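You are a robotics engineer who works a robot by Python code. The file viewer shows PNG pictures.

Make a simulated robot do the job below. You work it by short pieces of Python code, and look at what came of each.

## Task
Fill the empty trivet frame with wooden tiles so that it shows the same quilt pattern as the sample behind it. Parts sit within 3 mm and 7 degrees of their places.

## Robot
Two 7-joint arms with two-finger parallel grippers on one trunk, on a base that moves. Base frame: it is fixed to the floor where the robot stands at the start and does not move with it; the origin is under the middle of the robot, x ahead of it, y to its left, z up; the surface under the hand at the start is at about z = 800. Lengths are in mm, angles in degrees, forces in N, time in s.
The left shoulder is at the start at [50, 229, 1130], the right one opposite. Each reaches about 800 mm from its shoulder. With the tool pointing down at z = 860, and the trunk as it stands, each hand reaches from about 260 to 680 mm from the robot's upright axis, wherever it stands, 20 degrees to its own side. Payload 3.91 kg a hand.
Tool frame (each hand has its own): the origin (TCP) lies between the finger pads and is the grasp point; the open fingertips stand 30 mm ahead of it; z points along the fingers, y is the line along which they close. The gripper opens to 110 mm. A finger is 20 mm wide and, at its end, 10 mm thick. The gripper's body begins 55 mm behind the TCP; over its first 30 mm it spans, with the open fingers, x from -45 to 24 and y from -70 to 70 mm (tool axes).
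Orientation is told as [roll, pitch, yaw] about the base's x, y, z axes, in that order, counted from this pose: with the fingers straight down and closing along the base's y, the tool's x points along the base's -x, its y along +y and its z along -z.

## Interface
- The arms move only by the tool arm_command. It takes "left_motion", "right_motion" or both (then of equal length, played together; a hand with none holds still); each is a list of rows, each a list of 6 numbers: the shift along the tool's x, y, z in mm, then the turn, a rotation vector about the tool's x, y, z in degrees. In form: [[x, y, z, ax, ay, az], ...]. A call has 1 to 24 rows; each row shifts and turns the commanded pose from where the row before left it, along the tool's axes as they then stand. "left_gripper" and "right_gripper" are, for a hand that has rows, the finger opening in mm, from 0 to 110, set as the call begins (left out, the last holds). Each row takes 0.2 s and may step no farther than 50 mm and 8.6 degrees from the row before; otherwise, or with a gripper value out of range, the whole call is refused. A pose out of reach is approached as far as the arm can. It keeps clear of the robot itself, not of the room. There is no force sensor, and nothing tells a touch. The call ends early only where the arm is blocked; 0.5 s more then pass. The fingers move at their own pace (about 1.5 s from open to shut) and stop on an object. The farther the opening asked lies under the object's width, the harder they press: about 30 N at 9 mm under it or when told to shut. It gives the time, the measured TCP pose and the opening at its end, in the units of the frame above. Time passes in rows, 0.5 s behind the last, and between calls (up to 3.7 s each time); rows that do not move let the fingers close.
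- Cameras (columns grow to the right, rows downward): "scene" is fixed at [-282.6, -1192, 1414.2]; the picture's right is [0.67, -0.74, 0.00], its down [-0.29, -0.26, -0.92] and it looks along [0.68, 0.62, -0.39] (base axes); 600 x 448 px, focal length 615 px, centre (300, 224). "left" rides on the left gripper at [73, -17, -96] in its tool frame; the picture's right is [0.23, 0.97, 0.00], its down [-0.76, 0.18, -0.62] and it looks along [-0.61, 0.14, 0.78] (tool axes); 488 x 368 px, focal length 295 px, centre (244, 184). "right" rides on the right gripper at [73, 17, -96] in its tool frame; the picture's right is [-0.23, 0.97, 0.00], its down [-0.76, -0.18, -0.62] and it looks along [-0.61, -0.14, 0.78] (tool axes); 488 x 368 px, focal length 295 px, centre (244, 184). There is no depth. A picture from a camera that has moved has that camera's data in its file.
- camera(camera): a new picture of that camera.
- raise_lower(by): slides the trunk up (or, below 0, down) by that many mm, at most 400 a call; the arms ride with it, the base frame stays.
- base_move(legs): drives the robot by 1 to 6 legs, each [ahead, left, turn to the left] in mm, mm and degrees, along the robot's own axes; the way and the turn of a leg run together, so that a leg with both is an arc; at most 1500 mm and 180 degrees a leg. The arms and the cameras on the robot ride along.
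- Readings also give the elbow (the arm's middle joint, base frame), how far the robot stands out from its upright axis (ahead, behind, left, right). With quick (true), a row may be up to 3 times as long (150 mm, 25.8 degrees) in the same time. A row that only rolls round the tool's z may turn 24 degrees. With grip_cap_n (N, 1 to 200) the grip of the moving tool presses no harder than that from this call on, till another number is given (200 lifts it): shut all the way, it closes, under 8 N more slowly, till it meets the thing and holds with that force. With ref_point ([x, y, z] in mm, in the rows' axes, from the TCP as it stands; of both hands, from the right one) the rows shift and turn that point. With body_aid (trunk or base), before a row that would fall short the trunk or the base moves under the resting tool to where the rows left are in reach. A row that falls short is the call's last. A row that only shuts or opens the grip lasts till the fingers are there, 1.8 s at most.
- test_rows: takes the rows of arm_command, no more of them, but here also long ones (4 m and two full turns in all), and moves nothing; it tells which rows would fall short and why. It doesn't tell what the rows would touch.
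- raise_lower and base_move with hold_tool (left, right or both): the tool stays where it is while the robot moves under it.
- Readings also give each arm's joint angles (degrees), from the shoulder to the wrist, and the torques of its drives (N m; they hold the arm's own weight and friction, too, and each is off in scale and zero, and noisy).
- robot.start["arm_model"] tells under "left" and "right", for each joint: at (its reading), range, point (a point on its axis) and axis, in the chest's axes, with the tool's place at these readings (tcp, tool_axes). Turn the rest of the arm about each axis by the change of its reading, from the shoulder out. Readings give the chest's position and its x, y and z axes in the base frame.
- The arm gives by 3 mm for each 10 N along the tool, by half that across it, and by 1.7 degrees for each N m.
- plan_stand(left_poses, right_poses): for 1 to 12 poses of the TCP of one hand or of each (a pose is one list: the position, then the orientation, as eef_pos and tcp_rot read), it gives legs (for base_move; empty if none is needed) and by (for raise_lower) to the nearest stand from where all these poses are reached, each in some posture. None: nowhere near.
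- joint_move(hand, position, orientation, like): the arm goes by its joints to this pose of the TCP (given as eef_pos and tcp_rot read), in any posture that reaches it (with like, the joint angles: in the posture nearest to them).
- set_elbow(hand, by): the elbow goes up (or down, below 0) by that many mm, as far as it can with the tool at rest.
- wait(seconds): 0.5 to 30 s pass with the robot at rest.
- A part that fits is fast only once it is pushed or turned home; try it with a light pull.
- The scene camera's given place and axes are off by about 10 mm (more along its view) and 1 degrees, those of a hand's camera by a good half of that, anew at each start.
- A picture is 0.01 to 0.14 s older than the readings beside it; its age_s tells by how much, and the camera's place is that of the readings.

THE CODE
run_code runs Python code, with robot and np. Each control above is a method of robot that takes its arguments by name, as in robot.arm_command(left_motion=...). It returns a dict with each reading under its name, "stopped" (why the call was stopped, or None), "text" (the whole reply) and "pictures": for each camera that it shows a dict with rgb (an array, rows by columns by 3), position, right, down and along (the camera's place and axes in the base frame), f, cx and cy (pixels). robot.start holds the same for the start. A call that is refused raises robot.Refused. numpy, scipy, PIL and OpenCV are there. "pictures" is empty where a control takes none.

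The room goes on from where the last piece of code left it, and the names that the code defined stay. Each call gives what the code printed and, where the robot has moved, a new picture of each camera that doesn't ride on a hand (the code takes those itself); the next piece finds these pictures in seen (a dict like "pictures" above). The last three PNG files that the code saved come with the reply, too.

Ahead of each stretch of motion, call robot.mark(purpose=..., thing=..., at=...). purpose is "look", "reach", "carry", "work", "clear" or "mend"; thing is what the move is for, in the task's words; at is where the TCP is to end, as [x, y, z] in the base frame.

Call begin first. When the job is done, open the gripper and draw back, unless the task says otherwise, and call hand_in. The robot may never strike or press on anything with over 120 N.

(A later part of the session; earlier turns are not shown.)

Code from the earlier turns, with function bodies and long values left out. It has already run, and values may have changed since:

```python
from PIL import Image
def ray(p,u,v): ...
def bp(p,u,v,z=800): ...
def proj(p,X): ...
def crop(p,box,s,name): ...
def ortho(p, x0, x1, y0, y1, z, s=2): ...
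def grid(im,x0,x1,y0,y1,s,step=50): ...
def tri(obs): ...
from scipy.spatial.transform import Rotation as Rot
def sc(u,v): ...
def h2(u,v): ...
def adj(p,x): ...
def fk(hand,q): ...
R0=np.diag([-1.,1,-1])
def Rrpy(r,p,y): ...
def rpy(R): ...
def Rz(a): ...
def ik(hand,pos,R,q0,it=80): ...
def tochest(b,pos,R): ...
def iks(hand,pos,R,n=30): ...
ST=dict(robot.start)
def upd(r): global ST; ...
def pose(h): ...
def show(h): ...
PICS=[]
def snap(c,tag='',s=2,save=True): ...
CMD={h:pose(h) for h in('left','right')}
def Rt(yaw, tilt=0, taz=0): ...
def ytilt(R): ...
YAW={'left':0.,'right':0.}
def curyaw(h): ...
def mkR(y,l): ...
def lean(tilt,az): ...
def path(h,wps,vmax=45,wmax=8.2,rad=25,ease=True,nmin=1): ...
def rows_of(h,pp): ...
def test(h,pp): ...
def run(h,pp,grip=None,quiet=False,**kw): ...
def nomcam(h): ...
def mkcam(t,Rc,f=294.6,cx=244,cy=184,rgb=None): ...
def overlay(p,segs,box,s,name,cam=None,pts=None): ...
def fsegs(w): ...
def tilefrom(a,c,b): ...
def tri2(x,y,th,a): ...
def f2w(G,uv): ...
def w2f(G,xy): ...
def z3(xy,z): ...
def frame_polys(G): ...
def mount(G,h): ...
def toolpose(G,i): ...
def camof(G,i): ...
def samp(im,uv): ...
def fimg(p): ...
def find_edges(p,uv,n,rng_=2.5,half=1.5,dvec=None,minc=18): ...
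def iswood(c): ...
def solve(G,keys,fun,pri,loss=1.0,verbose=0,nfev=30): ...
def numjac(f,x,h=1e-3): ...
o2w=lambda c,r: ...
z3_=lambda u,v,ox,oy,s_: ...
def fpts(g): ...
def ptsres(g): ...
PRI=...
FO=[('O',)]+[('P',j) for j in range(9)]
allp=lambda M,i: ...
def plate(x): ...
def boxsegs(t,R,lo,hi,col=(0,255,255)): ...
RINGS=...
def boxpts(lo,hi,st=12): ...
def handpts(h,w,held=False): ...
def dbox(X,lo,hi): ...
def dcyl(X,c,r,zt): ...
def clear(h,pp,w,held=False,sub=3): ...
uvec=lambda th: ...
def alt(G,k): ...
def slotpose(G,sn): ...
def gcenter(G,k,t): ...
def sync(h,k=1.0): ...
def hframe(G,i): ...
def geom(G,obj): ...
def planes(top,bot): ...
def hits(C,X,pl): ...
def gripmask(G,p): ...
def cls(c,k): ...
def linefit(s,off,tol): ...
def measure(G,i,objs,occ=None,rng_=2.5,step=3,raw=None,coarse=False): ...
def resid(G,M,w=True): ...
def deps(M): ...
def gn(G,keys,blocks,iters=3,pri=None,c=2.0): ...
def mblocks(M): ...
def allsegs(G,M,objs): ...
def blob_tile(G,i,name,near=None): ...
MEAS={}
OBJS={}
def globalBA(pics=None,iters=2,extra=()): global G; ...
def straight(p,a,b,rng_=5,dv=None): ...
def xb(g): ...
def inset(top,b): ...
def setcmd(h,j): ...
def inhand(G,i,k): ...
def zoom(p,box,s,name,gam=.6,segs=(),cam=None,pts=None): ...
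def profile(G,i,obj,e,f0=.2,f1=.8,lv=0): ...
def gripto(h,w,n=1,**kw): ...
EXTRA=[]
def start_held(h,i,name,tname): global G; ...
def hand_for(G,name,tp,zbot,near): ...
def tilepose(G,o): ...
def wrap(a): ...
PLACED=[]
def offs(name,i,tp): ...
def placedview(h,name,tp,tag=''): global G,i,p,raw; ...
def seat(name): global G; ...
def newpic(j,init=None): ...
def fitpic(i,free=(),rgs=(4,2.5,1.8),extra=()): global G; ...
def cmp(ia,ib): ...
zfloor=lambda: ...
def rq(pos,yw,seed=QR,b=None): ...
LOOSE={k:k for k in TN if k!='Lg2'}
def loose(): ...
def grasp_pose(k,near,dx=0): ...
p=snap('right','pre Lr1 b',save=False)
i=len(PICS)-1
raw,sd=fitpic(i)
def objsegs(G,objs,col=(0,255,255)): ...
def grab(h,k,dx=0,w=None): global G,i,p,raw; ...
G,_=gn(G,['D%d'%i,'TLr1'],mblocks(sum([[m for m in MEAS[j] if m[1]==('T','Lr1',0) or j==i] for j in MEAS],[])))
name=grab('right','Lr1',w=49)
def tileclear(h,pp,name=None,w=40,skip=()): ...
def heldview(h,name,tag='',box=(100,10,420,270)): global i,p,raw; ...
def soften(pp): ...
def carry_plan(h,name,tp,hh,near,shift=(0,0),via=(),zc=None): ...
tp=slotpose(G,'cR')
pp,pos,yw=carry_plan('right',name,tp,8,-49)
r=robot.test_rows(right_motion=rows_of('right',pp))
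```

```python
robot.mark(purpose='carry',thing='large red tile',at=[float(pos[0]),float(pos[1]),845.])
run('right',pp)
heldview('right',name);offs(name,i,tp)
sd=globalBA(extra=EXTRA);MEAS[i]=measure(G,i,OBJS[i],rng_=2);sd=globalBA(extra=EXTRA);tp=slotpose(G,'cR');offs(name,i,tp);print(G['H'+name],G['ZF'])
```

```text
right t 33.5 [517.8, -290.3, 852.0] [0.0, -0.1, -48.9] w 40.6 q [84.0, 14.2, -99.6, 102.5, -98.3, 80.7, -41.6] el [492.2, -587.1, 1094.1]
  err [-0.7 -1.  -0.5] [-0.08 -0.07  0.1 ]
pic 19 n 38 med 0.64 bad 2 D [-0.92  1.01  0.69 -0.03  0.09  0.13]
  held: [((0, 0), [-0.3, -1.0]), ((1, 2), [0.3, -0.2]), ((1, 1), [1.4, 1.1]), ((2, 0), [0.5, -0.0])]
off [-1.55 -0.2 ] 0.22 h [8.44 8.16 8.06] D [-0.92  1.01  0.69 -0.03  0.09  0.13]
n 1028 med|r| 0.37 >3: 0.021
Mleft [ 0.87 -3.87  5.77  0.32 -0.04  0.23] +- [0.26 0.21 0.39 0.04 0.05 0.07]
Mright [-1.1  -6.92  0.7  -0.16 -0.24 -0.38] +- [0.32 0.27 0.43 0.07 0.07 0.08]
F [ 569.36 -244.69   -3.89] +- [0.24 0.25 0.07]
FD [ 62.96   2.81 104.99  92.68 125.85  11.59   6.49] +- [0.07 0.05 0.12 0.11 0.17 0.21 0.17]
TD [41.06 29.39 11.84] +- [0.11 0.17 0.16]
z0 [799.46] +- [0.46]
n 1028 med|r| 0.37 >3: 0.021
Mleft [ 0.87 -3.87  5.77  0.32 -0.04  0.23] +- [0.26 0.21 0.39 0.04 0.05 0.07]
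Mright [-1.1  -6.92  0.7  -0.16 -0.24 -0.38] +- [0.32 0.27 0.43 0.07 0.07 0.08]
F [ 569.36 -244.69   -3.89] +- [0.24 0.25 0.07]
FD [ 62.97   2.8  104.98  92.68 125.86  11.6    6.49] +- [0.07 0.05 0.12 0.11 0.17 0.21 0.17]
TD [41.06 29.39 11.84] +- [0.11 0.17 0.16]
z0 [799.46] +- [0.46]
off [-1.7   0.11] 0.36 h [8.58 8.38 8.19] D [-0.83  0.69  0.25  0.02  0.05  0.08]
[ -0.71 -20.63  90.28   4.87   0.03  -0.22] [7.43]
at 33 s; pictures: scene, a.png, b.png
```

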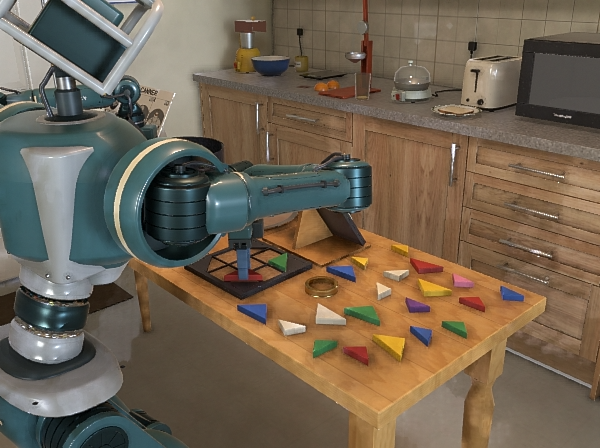

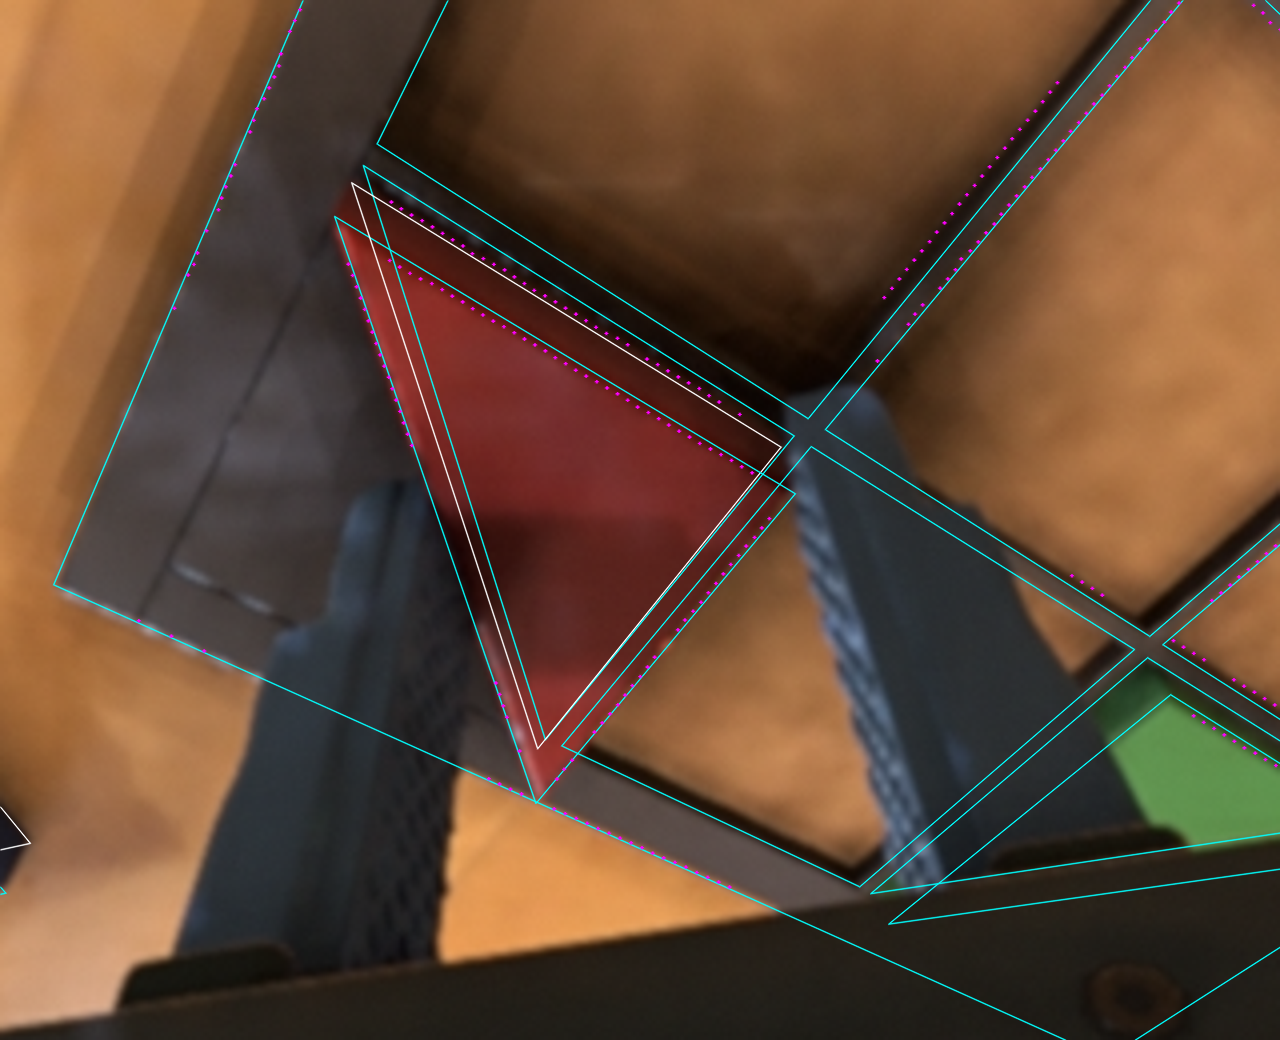

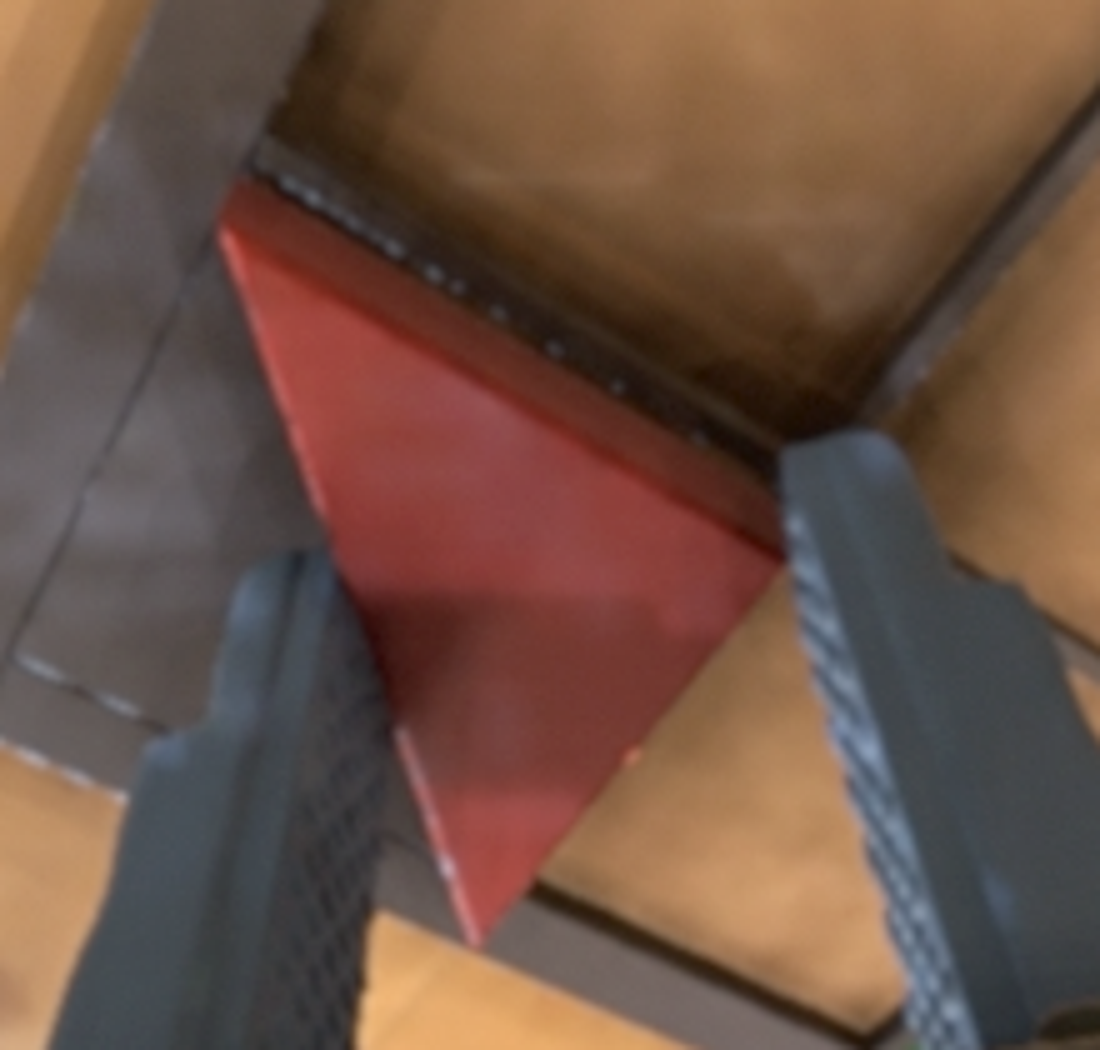

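```python
def goto_tile(h,name,tp,hh,vmax=6,shift=(0,0)):
    t2=tp.copy();t2[:2]+=shift;pos,yw=hand_for(G,name,t2,zfloor()+hh,YAW[h]);run(h,path(h,[(pos,yw)],vmax=vmax),quiet=True)
setcmd('right',i)
goto_tile('right',name,tp,5.3)
heldview('right',name);d,da,zb=offs(name,i,tp)
if np.linalg.norm(d)<.6:
    goto_tile('right',name,tp,.6,vmax=3)
    heldview('right',name);d,da,zb=offs(name,i,tp)
```

```text
pic 20 n 38 med 0.5 bad 0 D [ 0.06  0.58 -0.72  0.03  0.06  0.09]
  held: [((0, 0), [0.3, -0.6]), ((1, 2), [0.2, -0.1]), ((1, 1), [0.8, 0.5]), ((2, 0), [0.2, 0.0])]
off [-0.02 -0.38] 0.16 h [5.77 5.52 5.26] D [ 0.06  0.58 -0.72  0.03  0.06  0.09]
pic 21 n 36 med 0.54 bad 0 D [ 1.15 -0.33  0.32 -0.02  0.04 -0.  ]
  held: [((0, 0), [0.1, -0.3]), ((1, 2), [-0.1, -0.1]), ((2, 0), [0.5, 0.3])]
off [ 0.06 -0.55] -0.23 h [0.95 0.58 0.51] D [ 1.15 -0.33  0.32 -0.02  0.04 -0.  ]
at 35 s; pictures: scene, a.png, b.png
```

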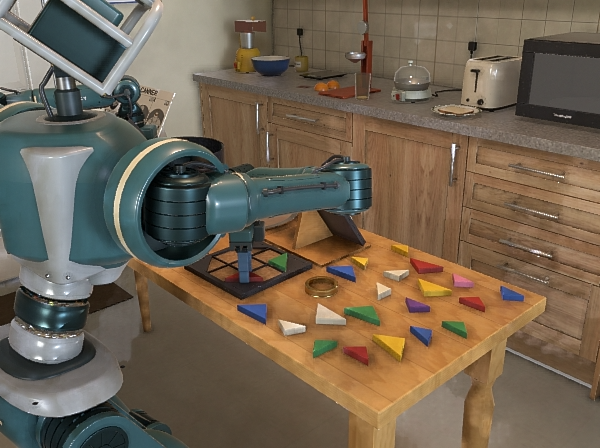

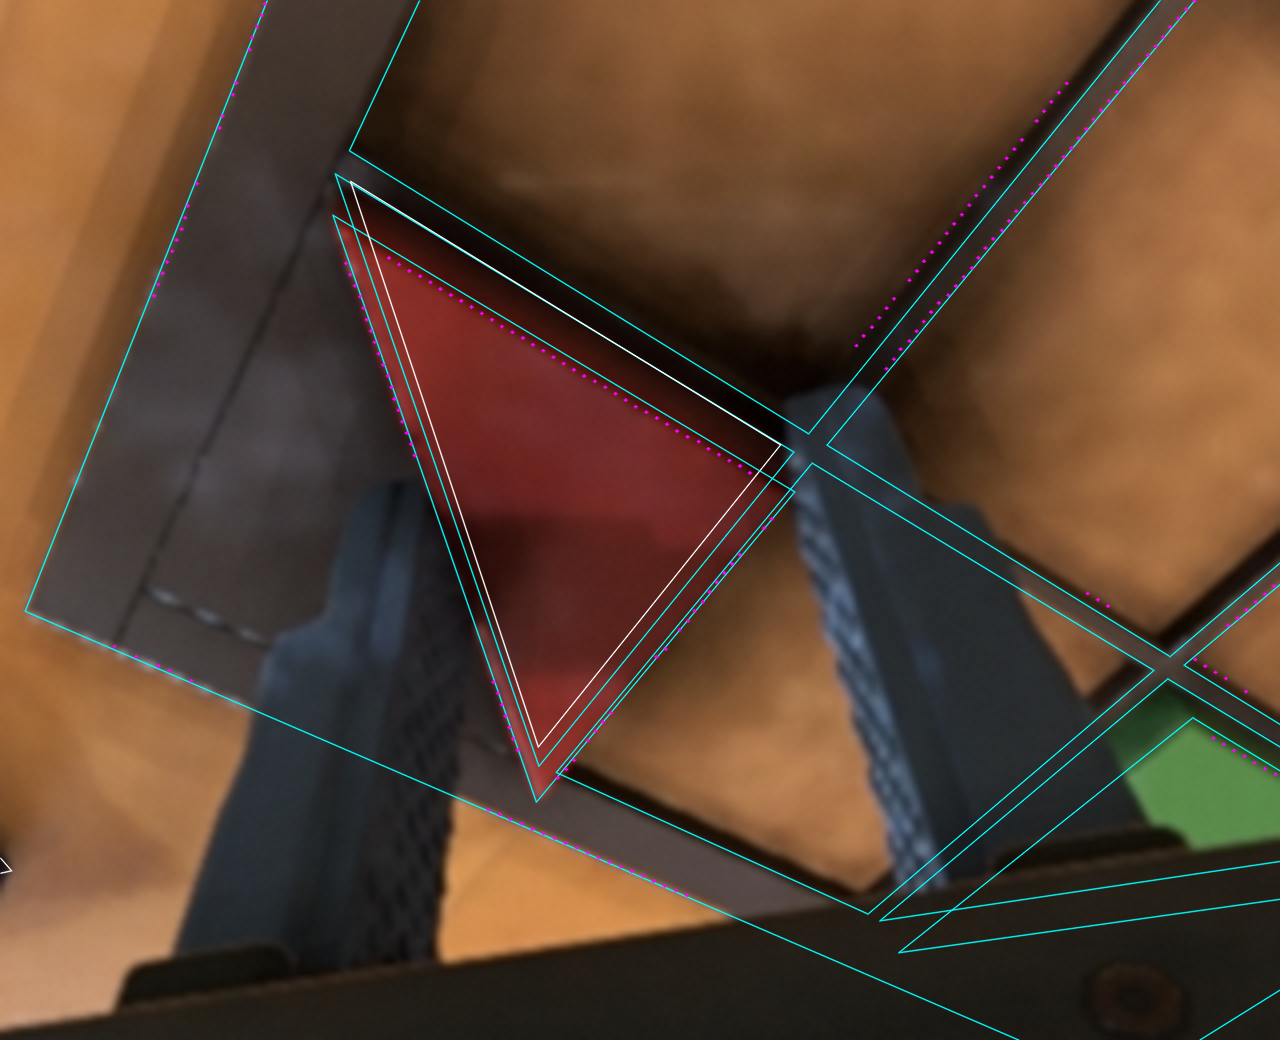

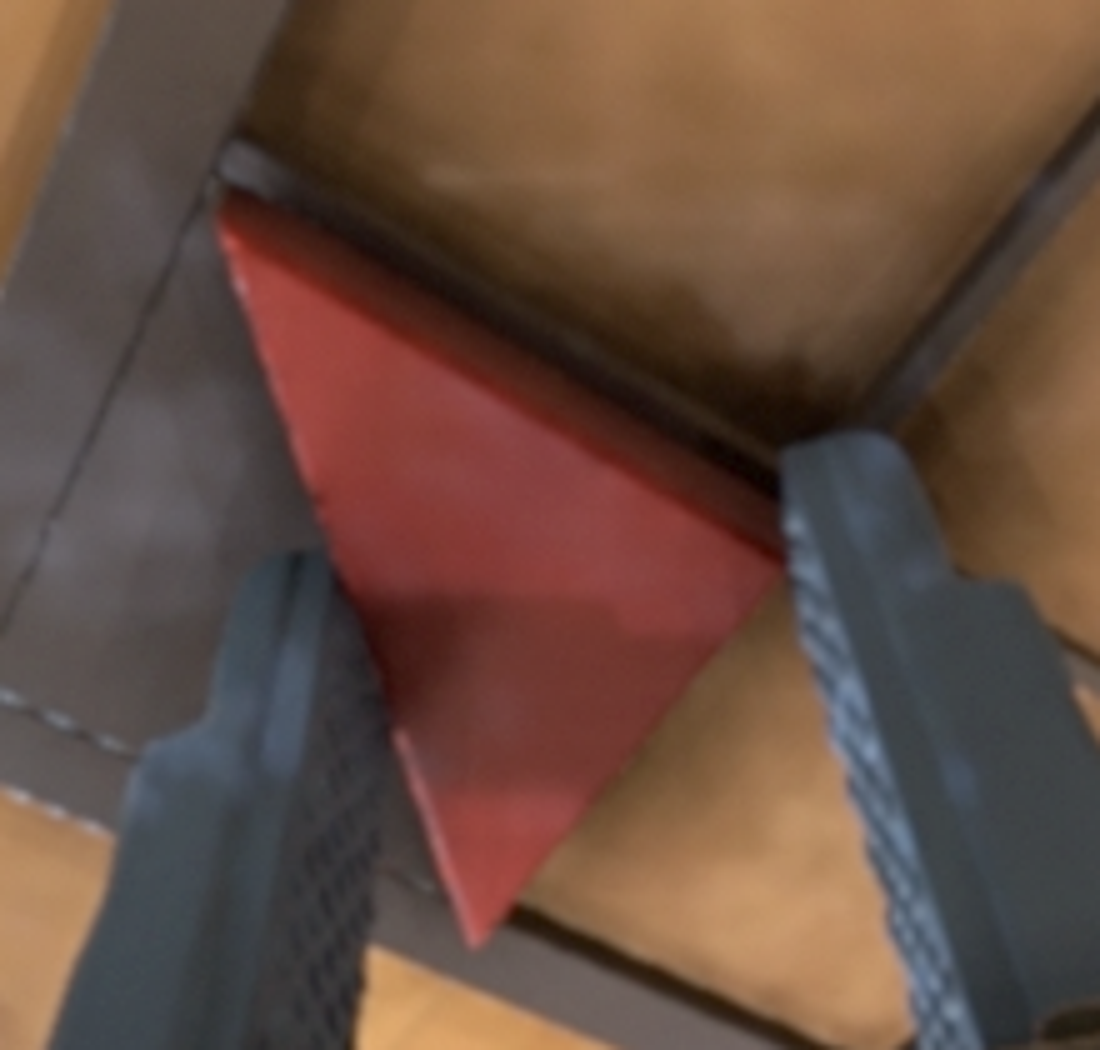

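```python
def release(h,name,tp,w=None,nxt=None):
    global G,p,i,raw
    ih=i;tq,zb=tilepose(G,('H',name,i));MEAS[ih]=[m for m in MEAS[ih] if not(m[1][0]=='H' and m[3]==1 and zb.min()<4)]
    gripto(h,w or alt(G,name)+6)
    fn=name[:-1]+'f'
    p=snap(h,'rel '+name,save=False);i=len(PICS)-1;newpic(i);G['D%d'%i][:3]=toolpose(G,ih)[0]-p['tcp'][0]
    G['T'+fn]=np.r_[tq,0,0,0.];PRI['T'+fn]=(G['T'+fn].copy(),np.array([.8,.8,1.5,2,4,4.]))
    o=('T',fn,1);OBJS[i]=FO+[o]+PLACED+loose()
    raw,sd=fitpic(i,['T'+fn]);setcmd(h,i)
    print('hand moved',toolpose(G,i)[0]-toolpose(G,ih)[0],'free fit',G['T'+fn]-np.r_[tq,0,0,0],'sd',sd['T'+fn],'h',tilepose(G,o)[1])
    G['T'+fn]=tq.copy();PRI['T'+fn]=(tq.copy(),np.array([.6,.6,1.]));raw,sd=fitpic(i,['T'+fn],rgs=(3,));raw,sd=fitpic(i,['T'+fn],rgs=(2,))
    PLACED.append(o)
    print('  seated fit',G['T'+fn][:2]-tp[:2],round(wrap(G['T'+fn][2]-tp[2]),2),[(m[2:4],np.round(resid(G,[m],False),1).tolist()) for m in MEAS[i] if m[1]==o])
    overlay(p,objsegs(G,OBJS[i]),(100,10,420,270),4,'a.png',camof(G,i),raw);zoom(p,(140,20,360,230),5,'b.png',.75)
def reach_plan(h,k,near,via=(),zc=None,dx=0,w=None,up=14,lift=None):
    pos,yw=grasp_pose(k,near,dx);p0=CMD[h][0];y0=YAW[h];zc=zc or 876;w=w or alt(G,k)+11
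    lf=[p0[0],p0[1],zc] if lift is None else lift
    wps=[(lf,y0)]+list(via)+[([pos[0],pos[1],zc-4],yw),(pos+[0,0,up],yw)]
    pp=soften(path(h,wps,rad=16,vmax=42))
    print('rows',len(pp),'yaw',round(y0),'->',round(yw),clear(h,pp,w),'tile gaps',np.round(tileclear(h,pp,None,w)[::2]))
    print('  at grasp',clear(h,[np.r_[pos,yw,0,0]],w),tileclear(h,[np.r_[pos,yw,0,0]],None,w,skip=[('T',k,0)])[-1].round(1))
    print('  ',robot.test_rows(**{h+'_motion':rows_of(h,pp[:24]+[])})['text'] if len(pp)<=24 else 'long')
    return pp,pos,yw
robot.mark(purpose='clear',thing='large red tile',at=[float(x) for x in CMD['right'][0]+[0,0,30]])
release('right',name,tp)
pp,pos,yw=reach_plan('right','Lb1',-91)
```

```text
right t 35.4 [520.5, -291.3, 844.0] [-0.2, -0.1, -49.4] w 46.9 q [83.1, 14.1, -100.1, 101.3, -98.9, 80.0, -42.0] el [495.8, -580.6, 1090.7]
pic 22 n 34 med 0.44 bad 0 D [-0.33  1.22 -0.26  0.07  0.06  0.04]
hand moved [ 1.22  0.25 -0.77] free fit [-0.2  -0.03  0.33  0.54 -0.23 -0.04] sd [0.33 0.37 0.34 0.53 0.77 2.05] h [0.72 0.48 0.43]
pic 22 n 34 med 0.51 bad 0 D [-0.32  1.22 -0.27  0.06  0.06  0.03]
pic 22 n 32 med 0.57 bad 0 D [-0.32  1.22 -0.27  0.06  0.06  0.03]
  seated fit [-0.01 -0.82] 0.07 [((0, 0), [0.1, 0.2]), ((1, 2), [0.3, 0.3]), ((2, 0), [0.1, 0.1])]
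rows 8 yaw -49 -> -91 {'sample': 121, 'wedge': 137, 'rings': 79, 'lid': 212, 'pot': 407} tile gaps [ 3.  7. 20. 23. 26. 26. 26. 25. 25. 32. 32. 29. 26. 21. 16. 13. 10.]
  at grasp {'sample': 206, 'wedge': 252, 'rings': 77, 'lid': 316, 'pot': 508} 41.5
   every row is in reach
at 35 s; pictures: scene, a.png, b.png
```

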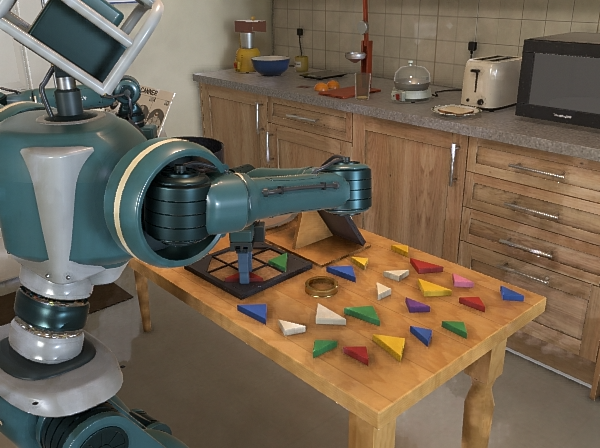

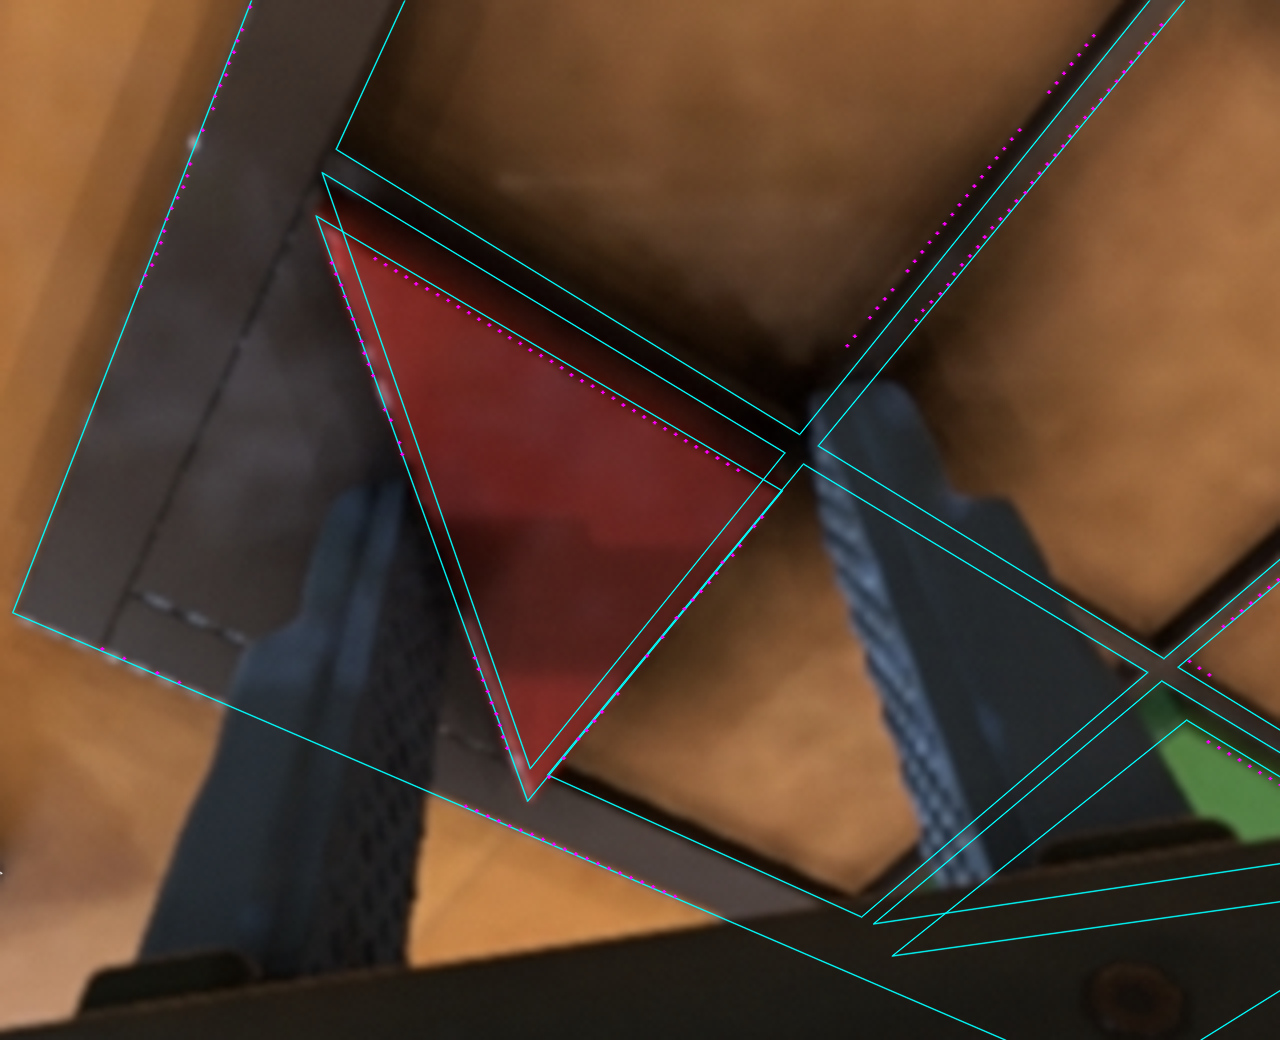

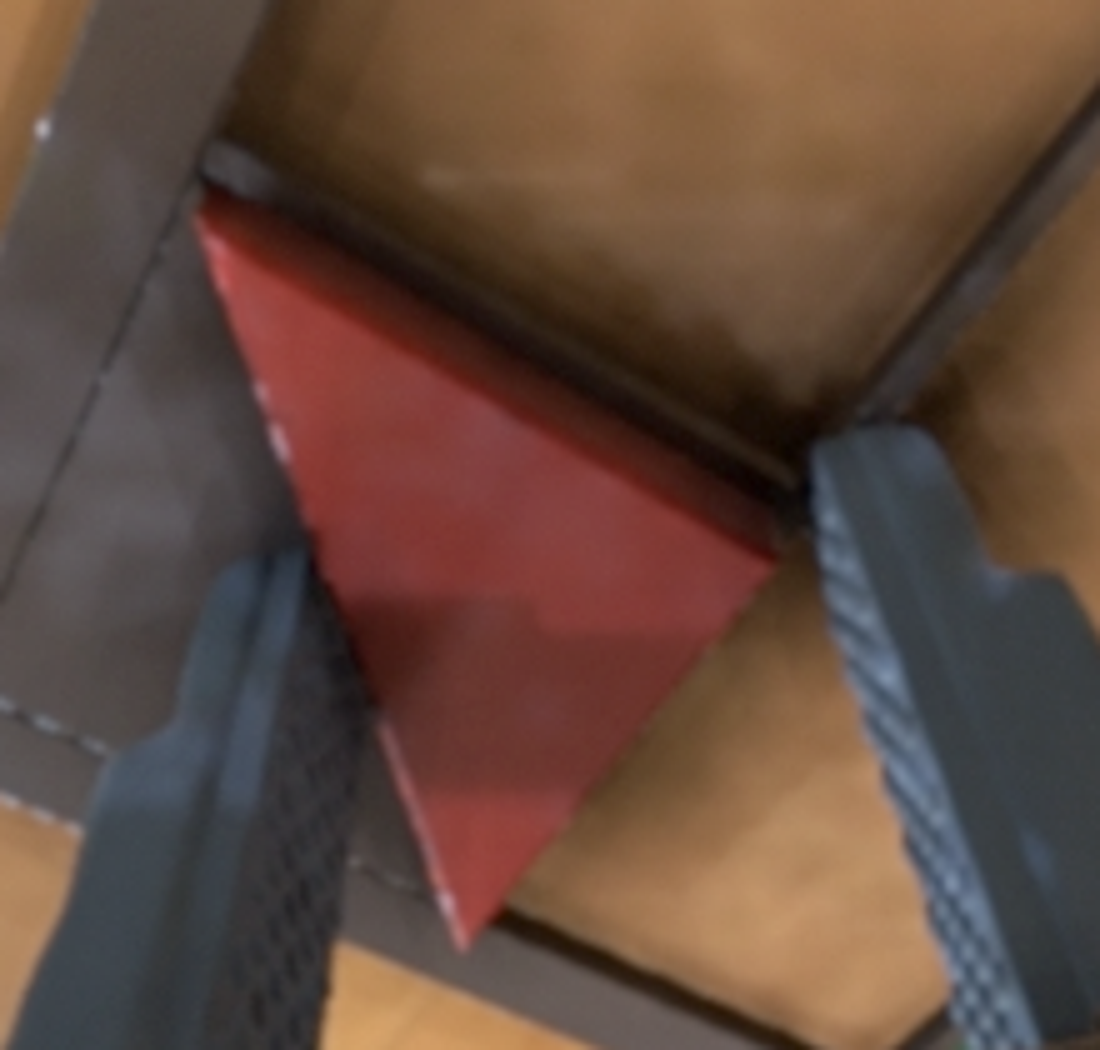

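```python
for j in (11,12,13,14,17,18,19,20,21,22):
    q=PICS[j]['q'];h=PICS[j]['cam'];print(j,q,np.round(fk(h,q)[0]+[141,-300,1130],1),np.round(toolpose(G,j)[0],2),PICS[j]['tcp'][0],np.round(rpy(toolpose(G,j)[1]),2),PICS[j]['age_s'])
print(ST['chest position'],ST['trunk travel left (down, up)'])
a=PICS[21]['rgb'].astype(float);b=PICS[22]['rgb'].astype(float)
Image.fromarray(np.clip(128+3*(b-a),0,255).astype(np.uint8)).resize((488*3,368*3),Image.BICUBIC).save('a.png')
```

```text
11 [87.9, 11.2, -103.3, 81.9, -90.1, 76.2, -67.8] [ 612.3 -298.5  852.2] [ 612.14 -296.71  851.18] [ 612.  -296.   851.8] [ 0.15  0.04 41.31] 0.033
12 [87.8, 11.2, -103.4, 81.5, -90.2, 76.1, -68.1] [ 614.3 -297.3  851. ] [ 614.02 -296.15  850.42] [ 613.8 -296.3  850.3] [ 0.02  0.03 41.41] 0.033
13 [87.2, 11.1, -103.6, 81.1, -90.6, 75.5, -68.2] [ 614.9 -297.7  845.5] [ 614.54 -295.78  844.72] [ 614.7 -295.7  844.6] [ 0.03  0.12 41.53] 0.051
14 [87.1, 11.1, -103.7, 81.1, -90.7, 75.5, -68.2] [ 614.6 -297.1  844.2] [ 614.62 -295.54  843.72] [ 616.4 -295.7  843.2] [ 0.02  0.1  41.54] 0.035
17 [83.6, 38.2, -99.8, 115.9, -100.9, 80.2, -8.1] [ 520.6 -420.5  852.1] [ 520.84 -418.38  851.1 ] [ 520.9 -418.2  850.9] [  0.1   -0.32 -92.7 ] 0.055
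18 [82.7, 38.3, -101.6, 115.2, -102.3, 77.6, -7.9] [ 520.3 -421.2  837.2] [ 519.81 -419.26  836.45] [ 519.5 -419.7  836. ] [  0.05   0.36 -93.11] 0.056
19 [84.0, 14.2, -99.6, 102.5, -98.3, 80.7, -41.6] [ 517.3 -291.2  852.7] [ 516.97 -289.61  852.25] [ 517.8 -290.3  852. ] [ -0.03  -0.06 -48.82] 0.041
20 [83.7, 14.3, -99.8, 102.0, -98.5, 80.4, -41.8] [ 519.4 -292.2  849.5] [ 518.66 -290.12  849.38] [ 518.6 -290.7  850.1] [ -0.03  -0.14 -49.01] 0.025
21 [83.2, 14.2, -100.1, 101.6, -98.8, 80.1, -41.8] [ 519.3 -292.2  844.8] [ 518.95 -290.33  844.52] [ 517.8 -290.   844.2] [ -0.24  -0.09 -49.4 ] 0.026
22 [83.1, 14.1, -100.1, 101.3, -98.9, 80.0, -42.0] [ 520.5 -291.6  844. ] [ 520.18 -290.08  843.73] [ 520.5 -291.3  844. ] [ -0.2   -0.01 -49.37] 0.026
[141.1, -298.6, 1129.9] [-350.0, 153.0]
at 35 s; pictures: a.png
```

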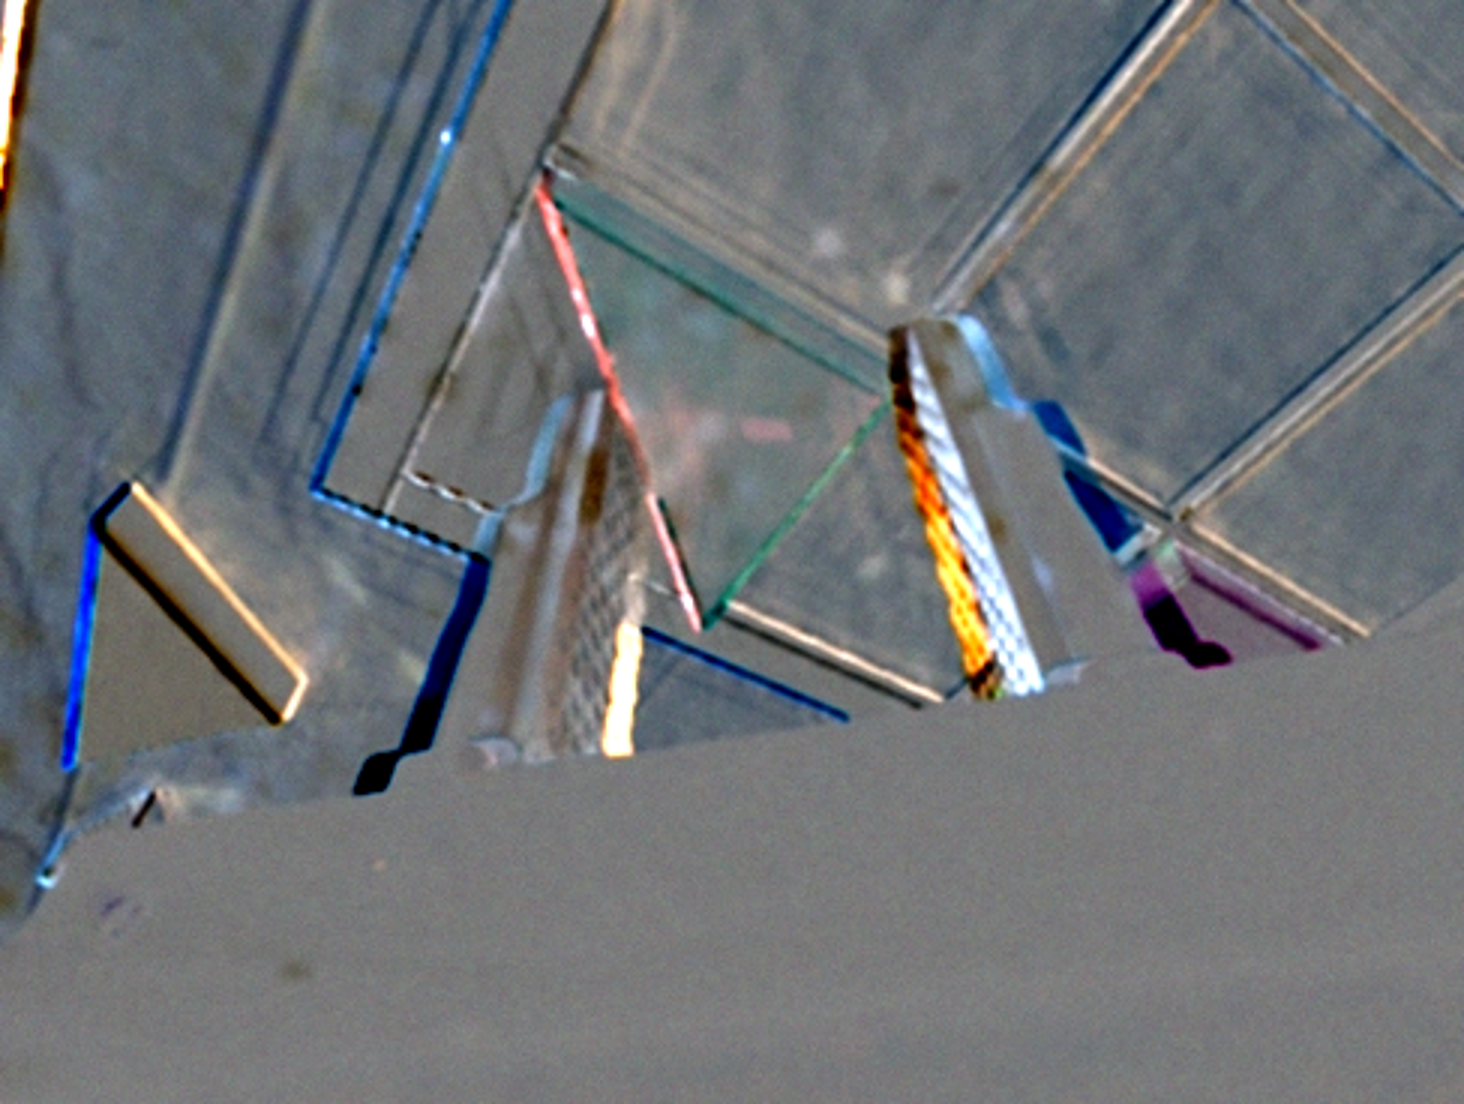

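```python
def preview(h,k,tag='pre'):
    global p,i,raw,G
    p=snap(h,tag+' '+k,save=False);i=len(PICS)-1;newpic(i);OBJS[i]=FO+PLACED+loose();o=('T',k,0)
    raw,sd=fitpic(i)
    ks=sorted({'T'+m[1][1] for m in MEAS[i] if m[1][0]=='T' and not m[1][2]})
    for it in range(2):
        M=sum([[m for m in MEAS[j] if (m[1][0]=='T' and 'T'+m[1][1] in ks) or j==i] for j in MEAS],[])
        G,_=gn(G,['D%d'%i]+ks,mblocks(M));raw=[];MEAS[i]=measure(G,i,OBJS[i],rng_=2.5,raw=raw)
    setcmd(h,i);n=[m for m in MEAS[i] if m[1]==o]
    print('  in hand',inhand(G,i,k),[(m[2:4],np.round(resid(G,[m],False),1).tolist()) for m in n])
    overlay(p,objsegs(G,OBJS[i]),(0,0,488,280),3,'a.png',camof(G,i),raw)
    return len({m[2] for m in n})>=3 and np.abs(resid(G,n,False)).max()<2
def fkp(h): return fk(h,ST[h+'_joint angles'])[0]
robot.mark(purpose='reach',thing='large blue tile',at=[float(x) for x in pos])
run('right',pp,grip=52)
ok=preview('right','Lb1');print(ok,fkp('right'),toolpose(G,i)[0])
upd(robot.wait(seconds=0.7));show('right')
ok=preview('right','Lb1');print(ok,fkp('right'),toolpose(G,i)[0])
```

```text
right t 37.4 [444.1, -409.9, 848.9] [0.1, 0.4, -90.4] w 51.6 q [82.7, 38.7, -102.2, 130.4, -105.5, 80.8, 4.0] el [444.1, -708.1, 1095.2]
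  err [-0.2 -0.5 -2.6] [ 0.4  -0.1   0.23]
pic 23 n 12 med 0.66 bad 0 D [ 0.44  0.81  0.48 -0.01  0.01  0.04]
  in hand [  0.47 -20.88  89.63  -7.96] [((0, 0), [-0.2, 0.1]), ((1, 2), [-0.5, -0.1]), ((2, 0), [-0.2, 0.5])]
True [ 303.12 -110.24 -277.93] [ 444.54 -409.18  849.3 ]
right t 38.1 [444.2, -409.8, 849.1] [0.1, 0.3, -90.8] w 51.6 q [82.6, 38.7, -102.2, 130.4, -105.5, 80.9, 4.4] el [444.1, -708.1, 1095.2]
pic 24 n 12 med 0.99 bad 0 D [ 0.54  0.53 -0.26 -0.01  0.01 -0.01]
  in hand [  0.45 -21.09  90.02  -7.47] [((0, 0), [-0.2, 0.2]), ((1, 2), [-0.3, 0.1]), ((2, 0), [-0.1, 0.2])]
True [ 302.66 -110.57 -278.37] [ 444.73 -409.29  848.81]
at 38 s; pictures: scene, a.png
```

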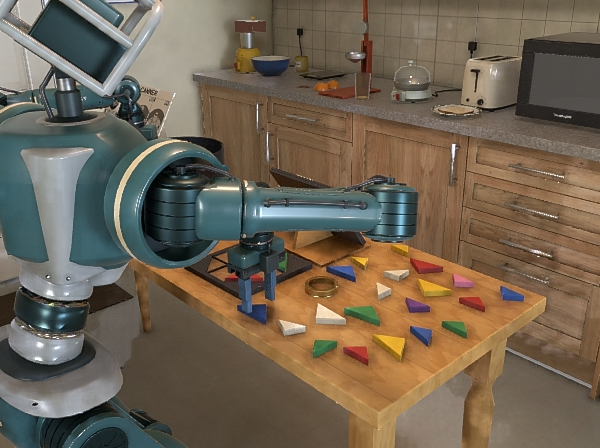

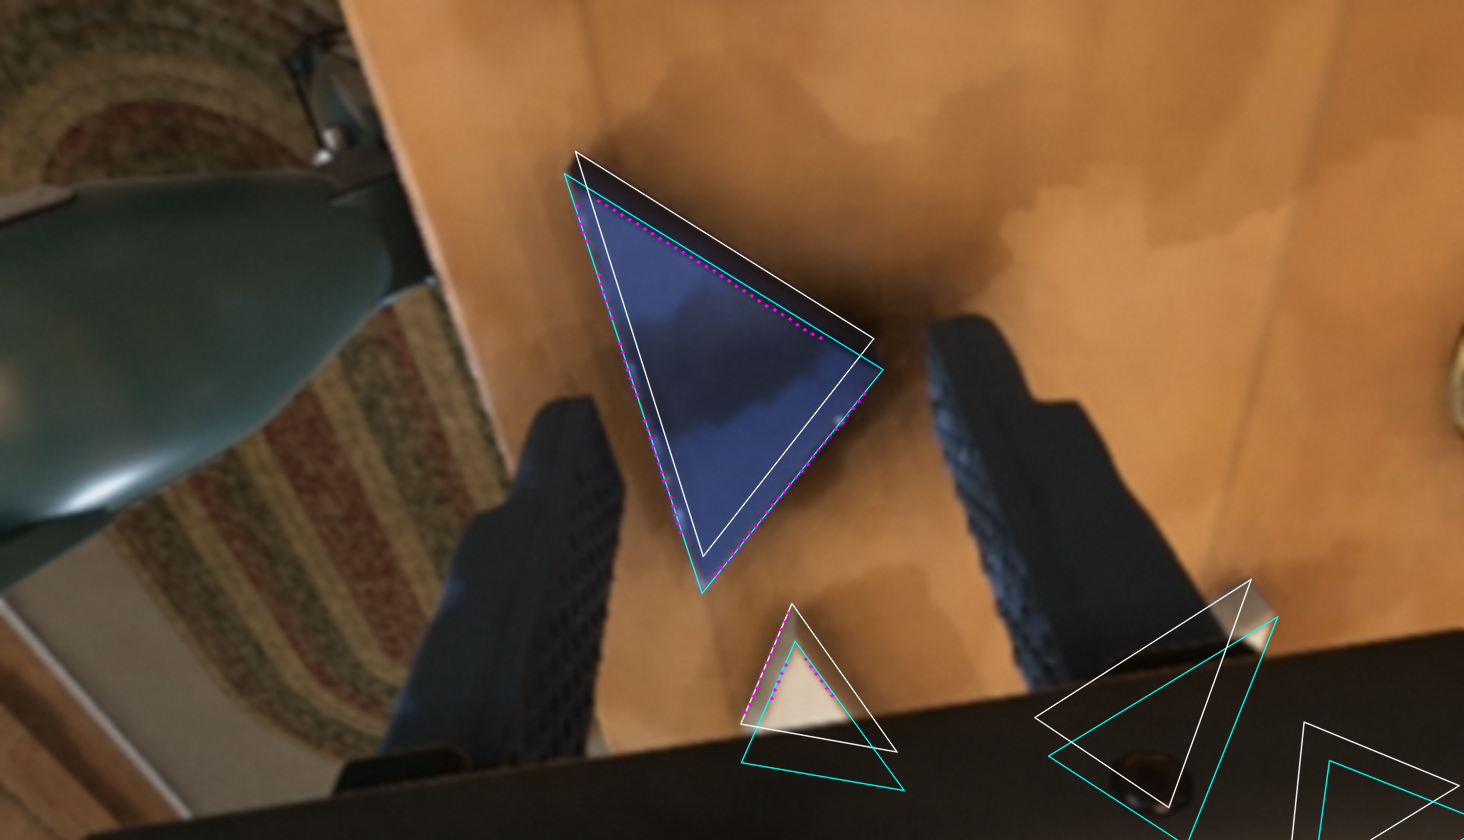

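```python
def goto_tile(h,name,tp,hh,vmax=6,shift=(0,0),rest=3,via=()):
    t2=tp.copy();t2[:2]+=shift;pos,yw=hand_for(G,name,t2,zfloor()+hh,YAW[h]);pp=path(h,list(via)+[(pos,yw)],vmax=vmax,rad=1.5);run(h,pp+pp[-1:]*rest,quiet=True)
DG=3.4
name=grab('right','Lb1')
tp=slotpose(G,'cB');pp,pos,yw=carry_plan('right',name,tp,8,-139)
r=robot.test_rows(right_motion=rows_of('right',pp));print(r['text'])
if 'every row' in r['text'] and 2.3<G['H'+name][3]<6:
    robot.mark(purpose='carry',thing='large blue tile',at=[float(pos[0]),float(pos[1]),845.])
    run('right',pp+pp[-1:]*2)
    heldview('right',name);offs(name,i,tp)
```

```text
right t 40.4 [443.7, -408.2, 839.0] [0.1, -0.2, -90.8] w 40.7 q [81.5, 38.2, -103.2, 129.6, -107.2, 80.5, 4.6] el [443.2, -703.7, 1084.5]
pic 25 n 12 med 0.27 bad 0 D [ 0.69 -0.13  0.28  0.02  0.02  0.02]
H [  0.35 -20.49  89.73   2.02  -0.02   0.14] sd [0.26 0.09 0.16 0.34 0.32 0.22]
   (0, 0) [-0.04  0.01] 0.22
   (1, 2) [-0.02 -0.06] 0.47
   (2, 0) [-0.1   0.06] 0.24
rows 10 yaw -91 -> -139 {'sample': 104, 'wedge': 157, 'rings': 78, 'lid': 146, 'pot': 290} tile gaps [14. 15. 15. 19. 29. 29. 29. 21. 21. 21. 21. 21. 21. 21. 29. 24. 18. 13.  9.  6.  4.]
every row is in reach
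at 40 s; pictures: scene, a.png
```

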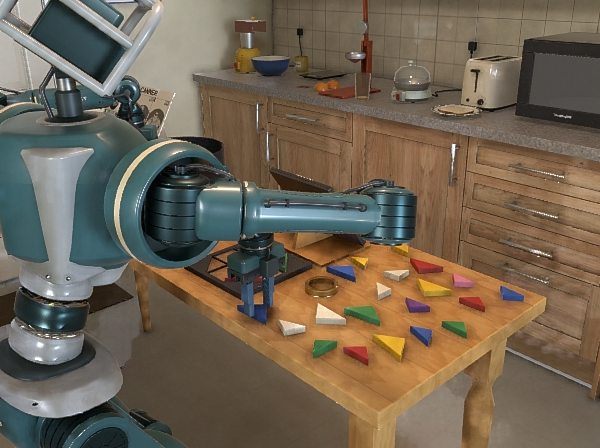

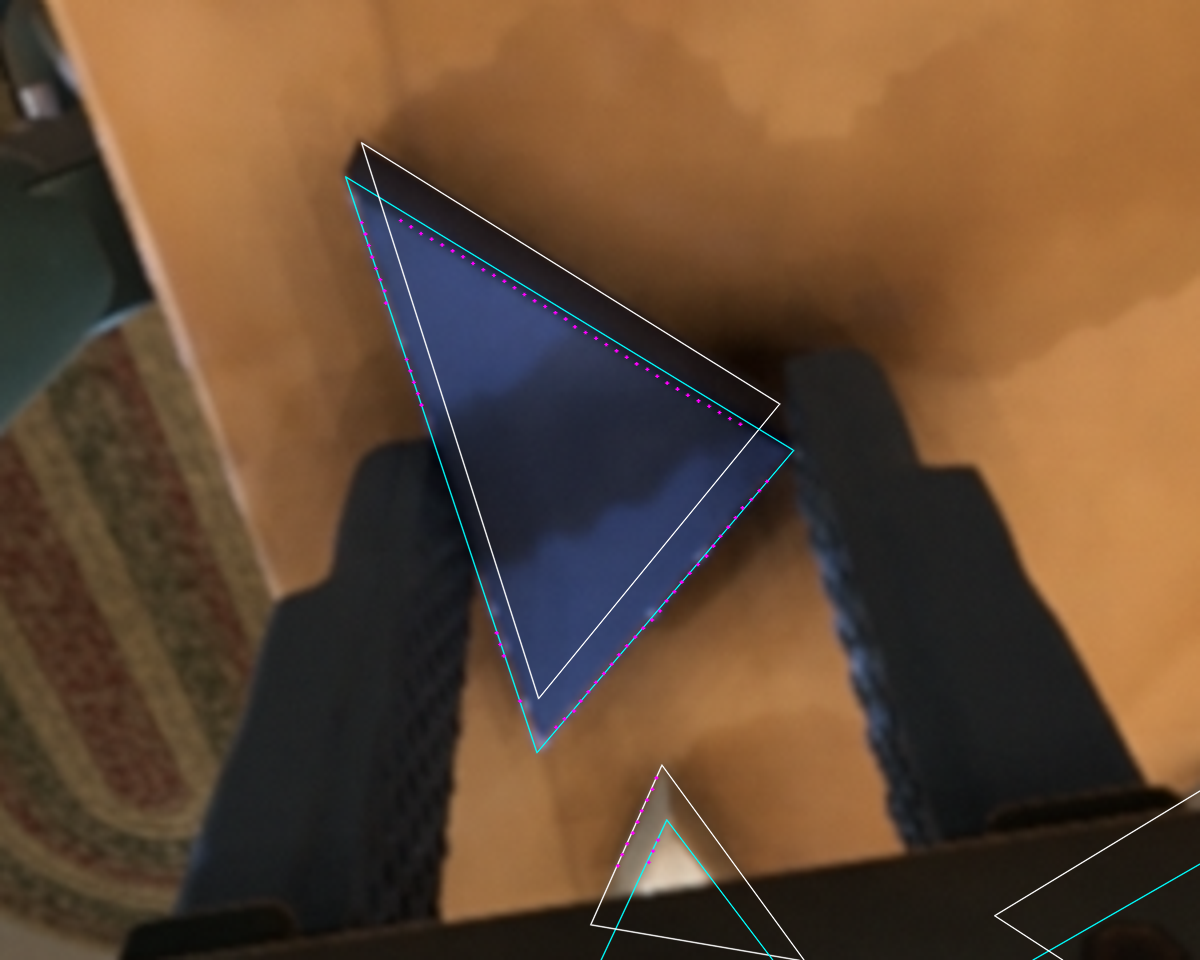

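```python
LOG=[]
def run(h,pp,grip=None,quiet=False,**kw):
    n=int(np.ceil(len(pp)/24));k=int(np.ceil(len(pp)/n))
    for i_ in range(0,len(pp),k):
        seg=pp[i_:i_+k];a={h+'_motion':rows_of(h,seg)}
        if grip is not None and i_==0: a[h+'_gripper']=float(grip)
        r=upd(robot.arm_command(**a,**kw));LOG.append(dict(h=h,rows=a[h+'_motion'],q=ST[h+'_joint angles'],pose=pose(h),t=ST['clock'],pic=len(PICS),chest=ST['chest position'],tq=ST[h+'_joint torques']))
        v=seg[-1];CMD[h]=(v[:3].copy(),mkR(v[3],v[4:6]));YAW[h]=v[3]
        t,R=pose(h);e=t-CMD[h][0];er=np.degrees(Rot.from_matrix(R@CMD[h][1].T).as_rotvec())
        if r.get('stopped') or np.linalg.norm(e)>7:
            print('!!',r['text']);CMD[h]=(t,R);YAW[h]=curyaw(h)[0];raise RuntimeError('stopped')
    if not quiet: show(h);print('  err',np.round(e,1),np.round(er,2))
    return r
def gripto(h,w,n=1,**kw):
    r=upd(robot.arm_command(**{h+'_motion':[[0.]*6]*n,h+'_gripper':float(w)},**kw));show(h)
    LOG.append(dict(h=h,rows=[[0.]*6]*n,q=ST[h+'_joint angles'],pose=pose(h),t=ST['clock'],pic=len(PICS),chest=ST['chest position'],tq=ST[h+'_joint torques']));return r
LOG.append(dict(h='right',rows=[],q=ST['right_joint angles'],pose=pose('right'),t=ST['clock'],pic=len(PICS)-1,chest=ST['chest position'],tq=ST['right_joint torques']))
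robot.mark(purpose='carry',thing='large blue tile',at=[float(pos[0]),float(pos[1]),845.])
run('right',pp+pp[-1:]*2)
heldview('right',name);offs(name,i,tp)
```

```text
right t 42.9 [523.2, -194.0, 855.2] [-0.2, 0.1, -138.3] w 41.0 q [80.4, -2.9, -95.0, 84.5, -99.1, 84.5, 46.7] el [494.5, -493.1, 1077.3]
  err [-1.8 -0.8  0.5] [0.22 0.06 0.32]
pic 26 n 30 med 0.8 bad 1 D [ 1.18  0.31  0.36  0.02 -0.1  -0.2 ]
  held: [((0, 0), [0.6, 0.2]), ((1, 2), [-0.4, -1.0]), ((2, 0), [0.7, 0.1])]
off [-0.63 -0.34] 0.12 h [8.67 8.78 9.14] D [ 1.18  0.31  0.36  0.02 -0.1  -0.2 ]
at 43 s; pictures: scene, a.png, b.png
```

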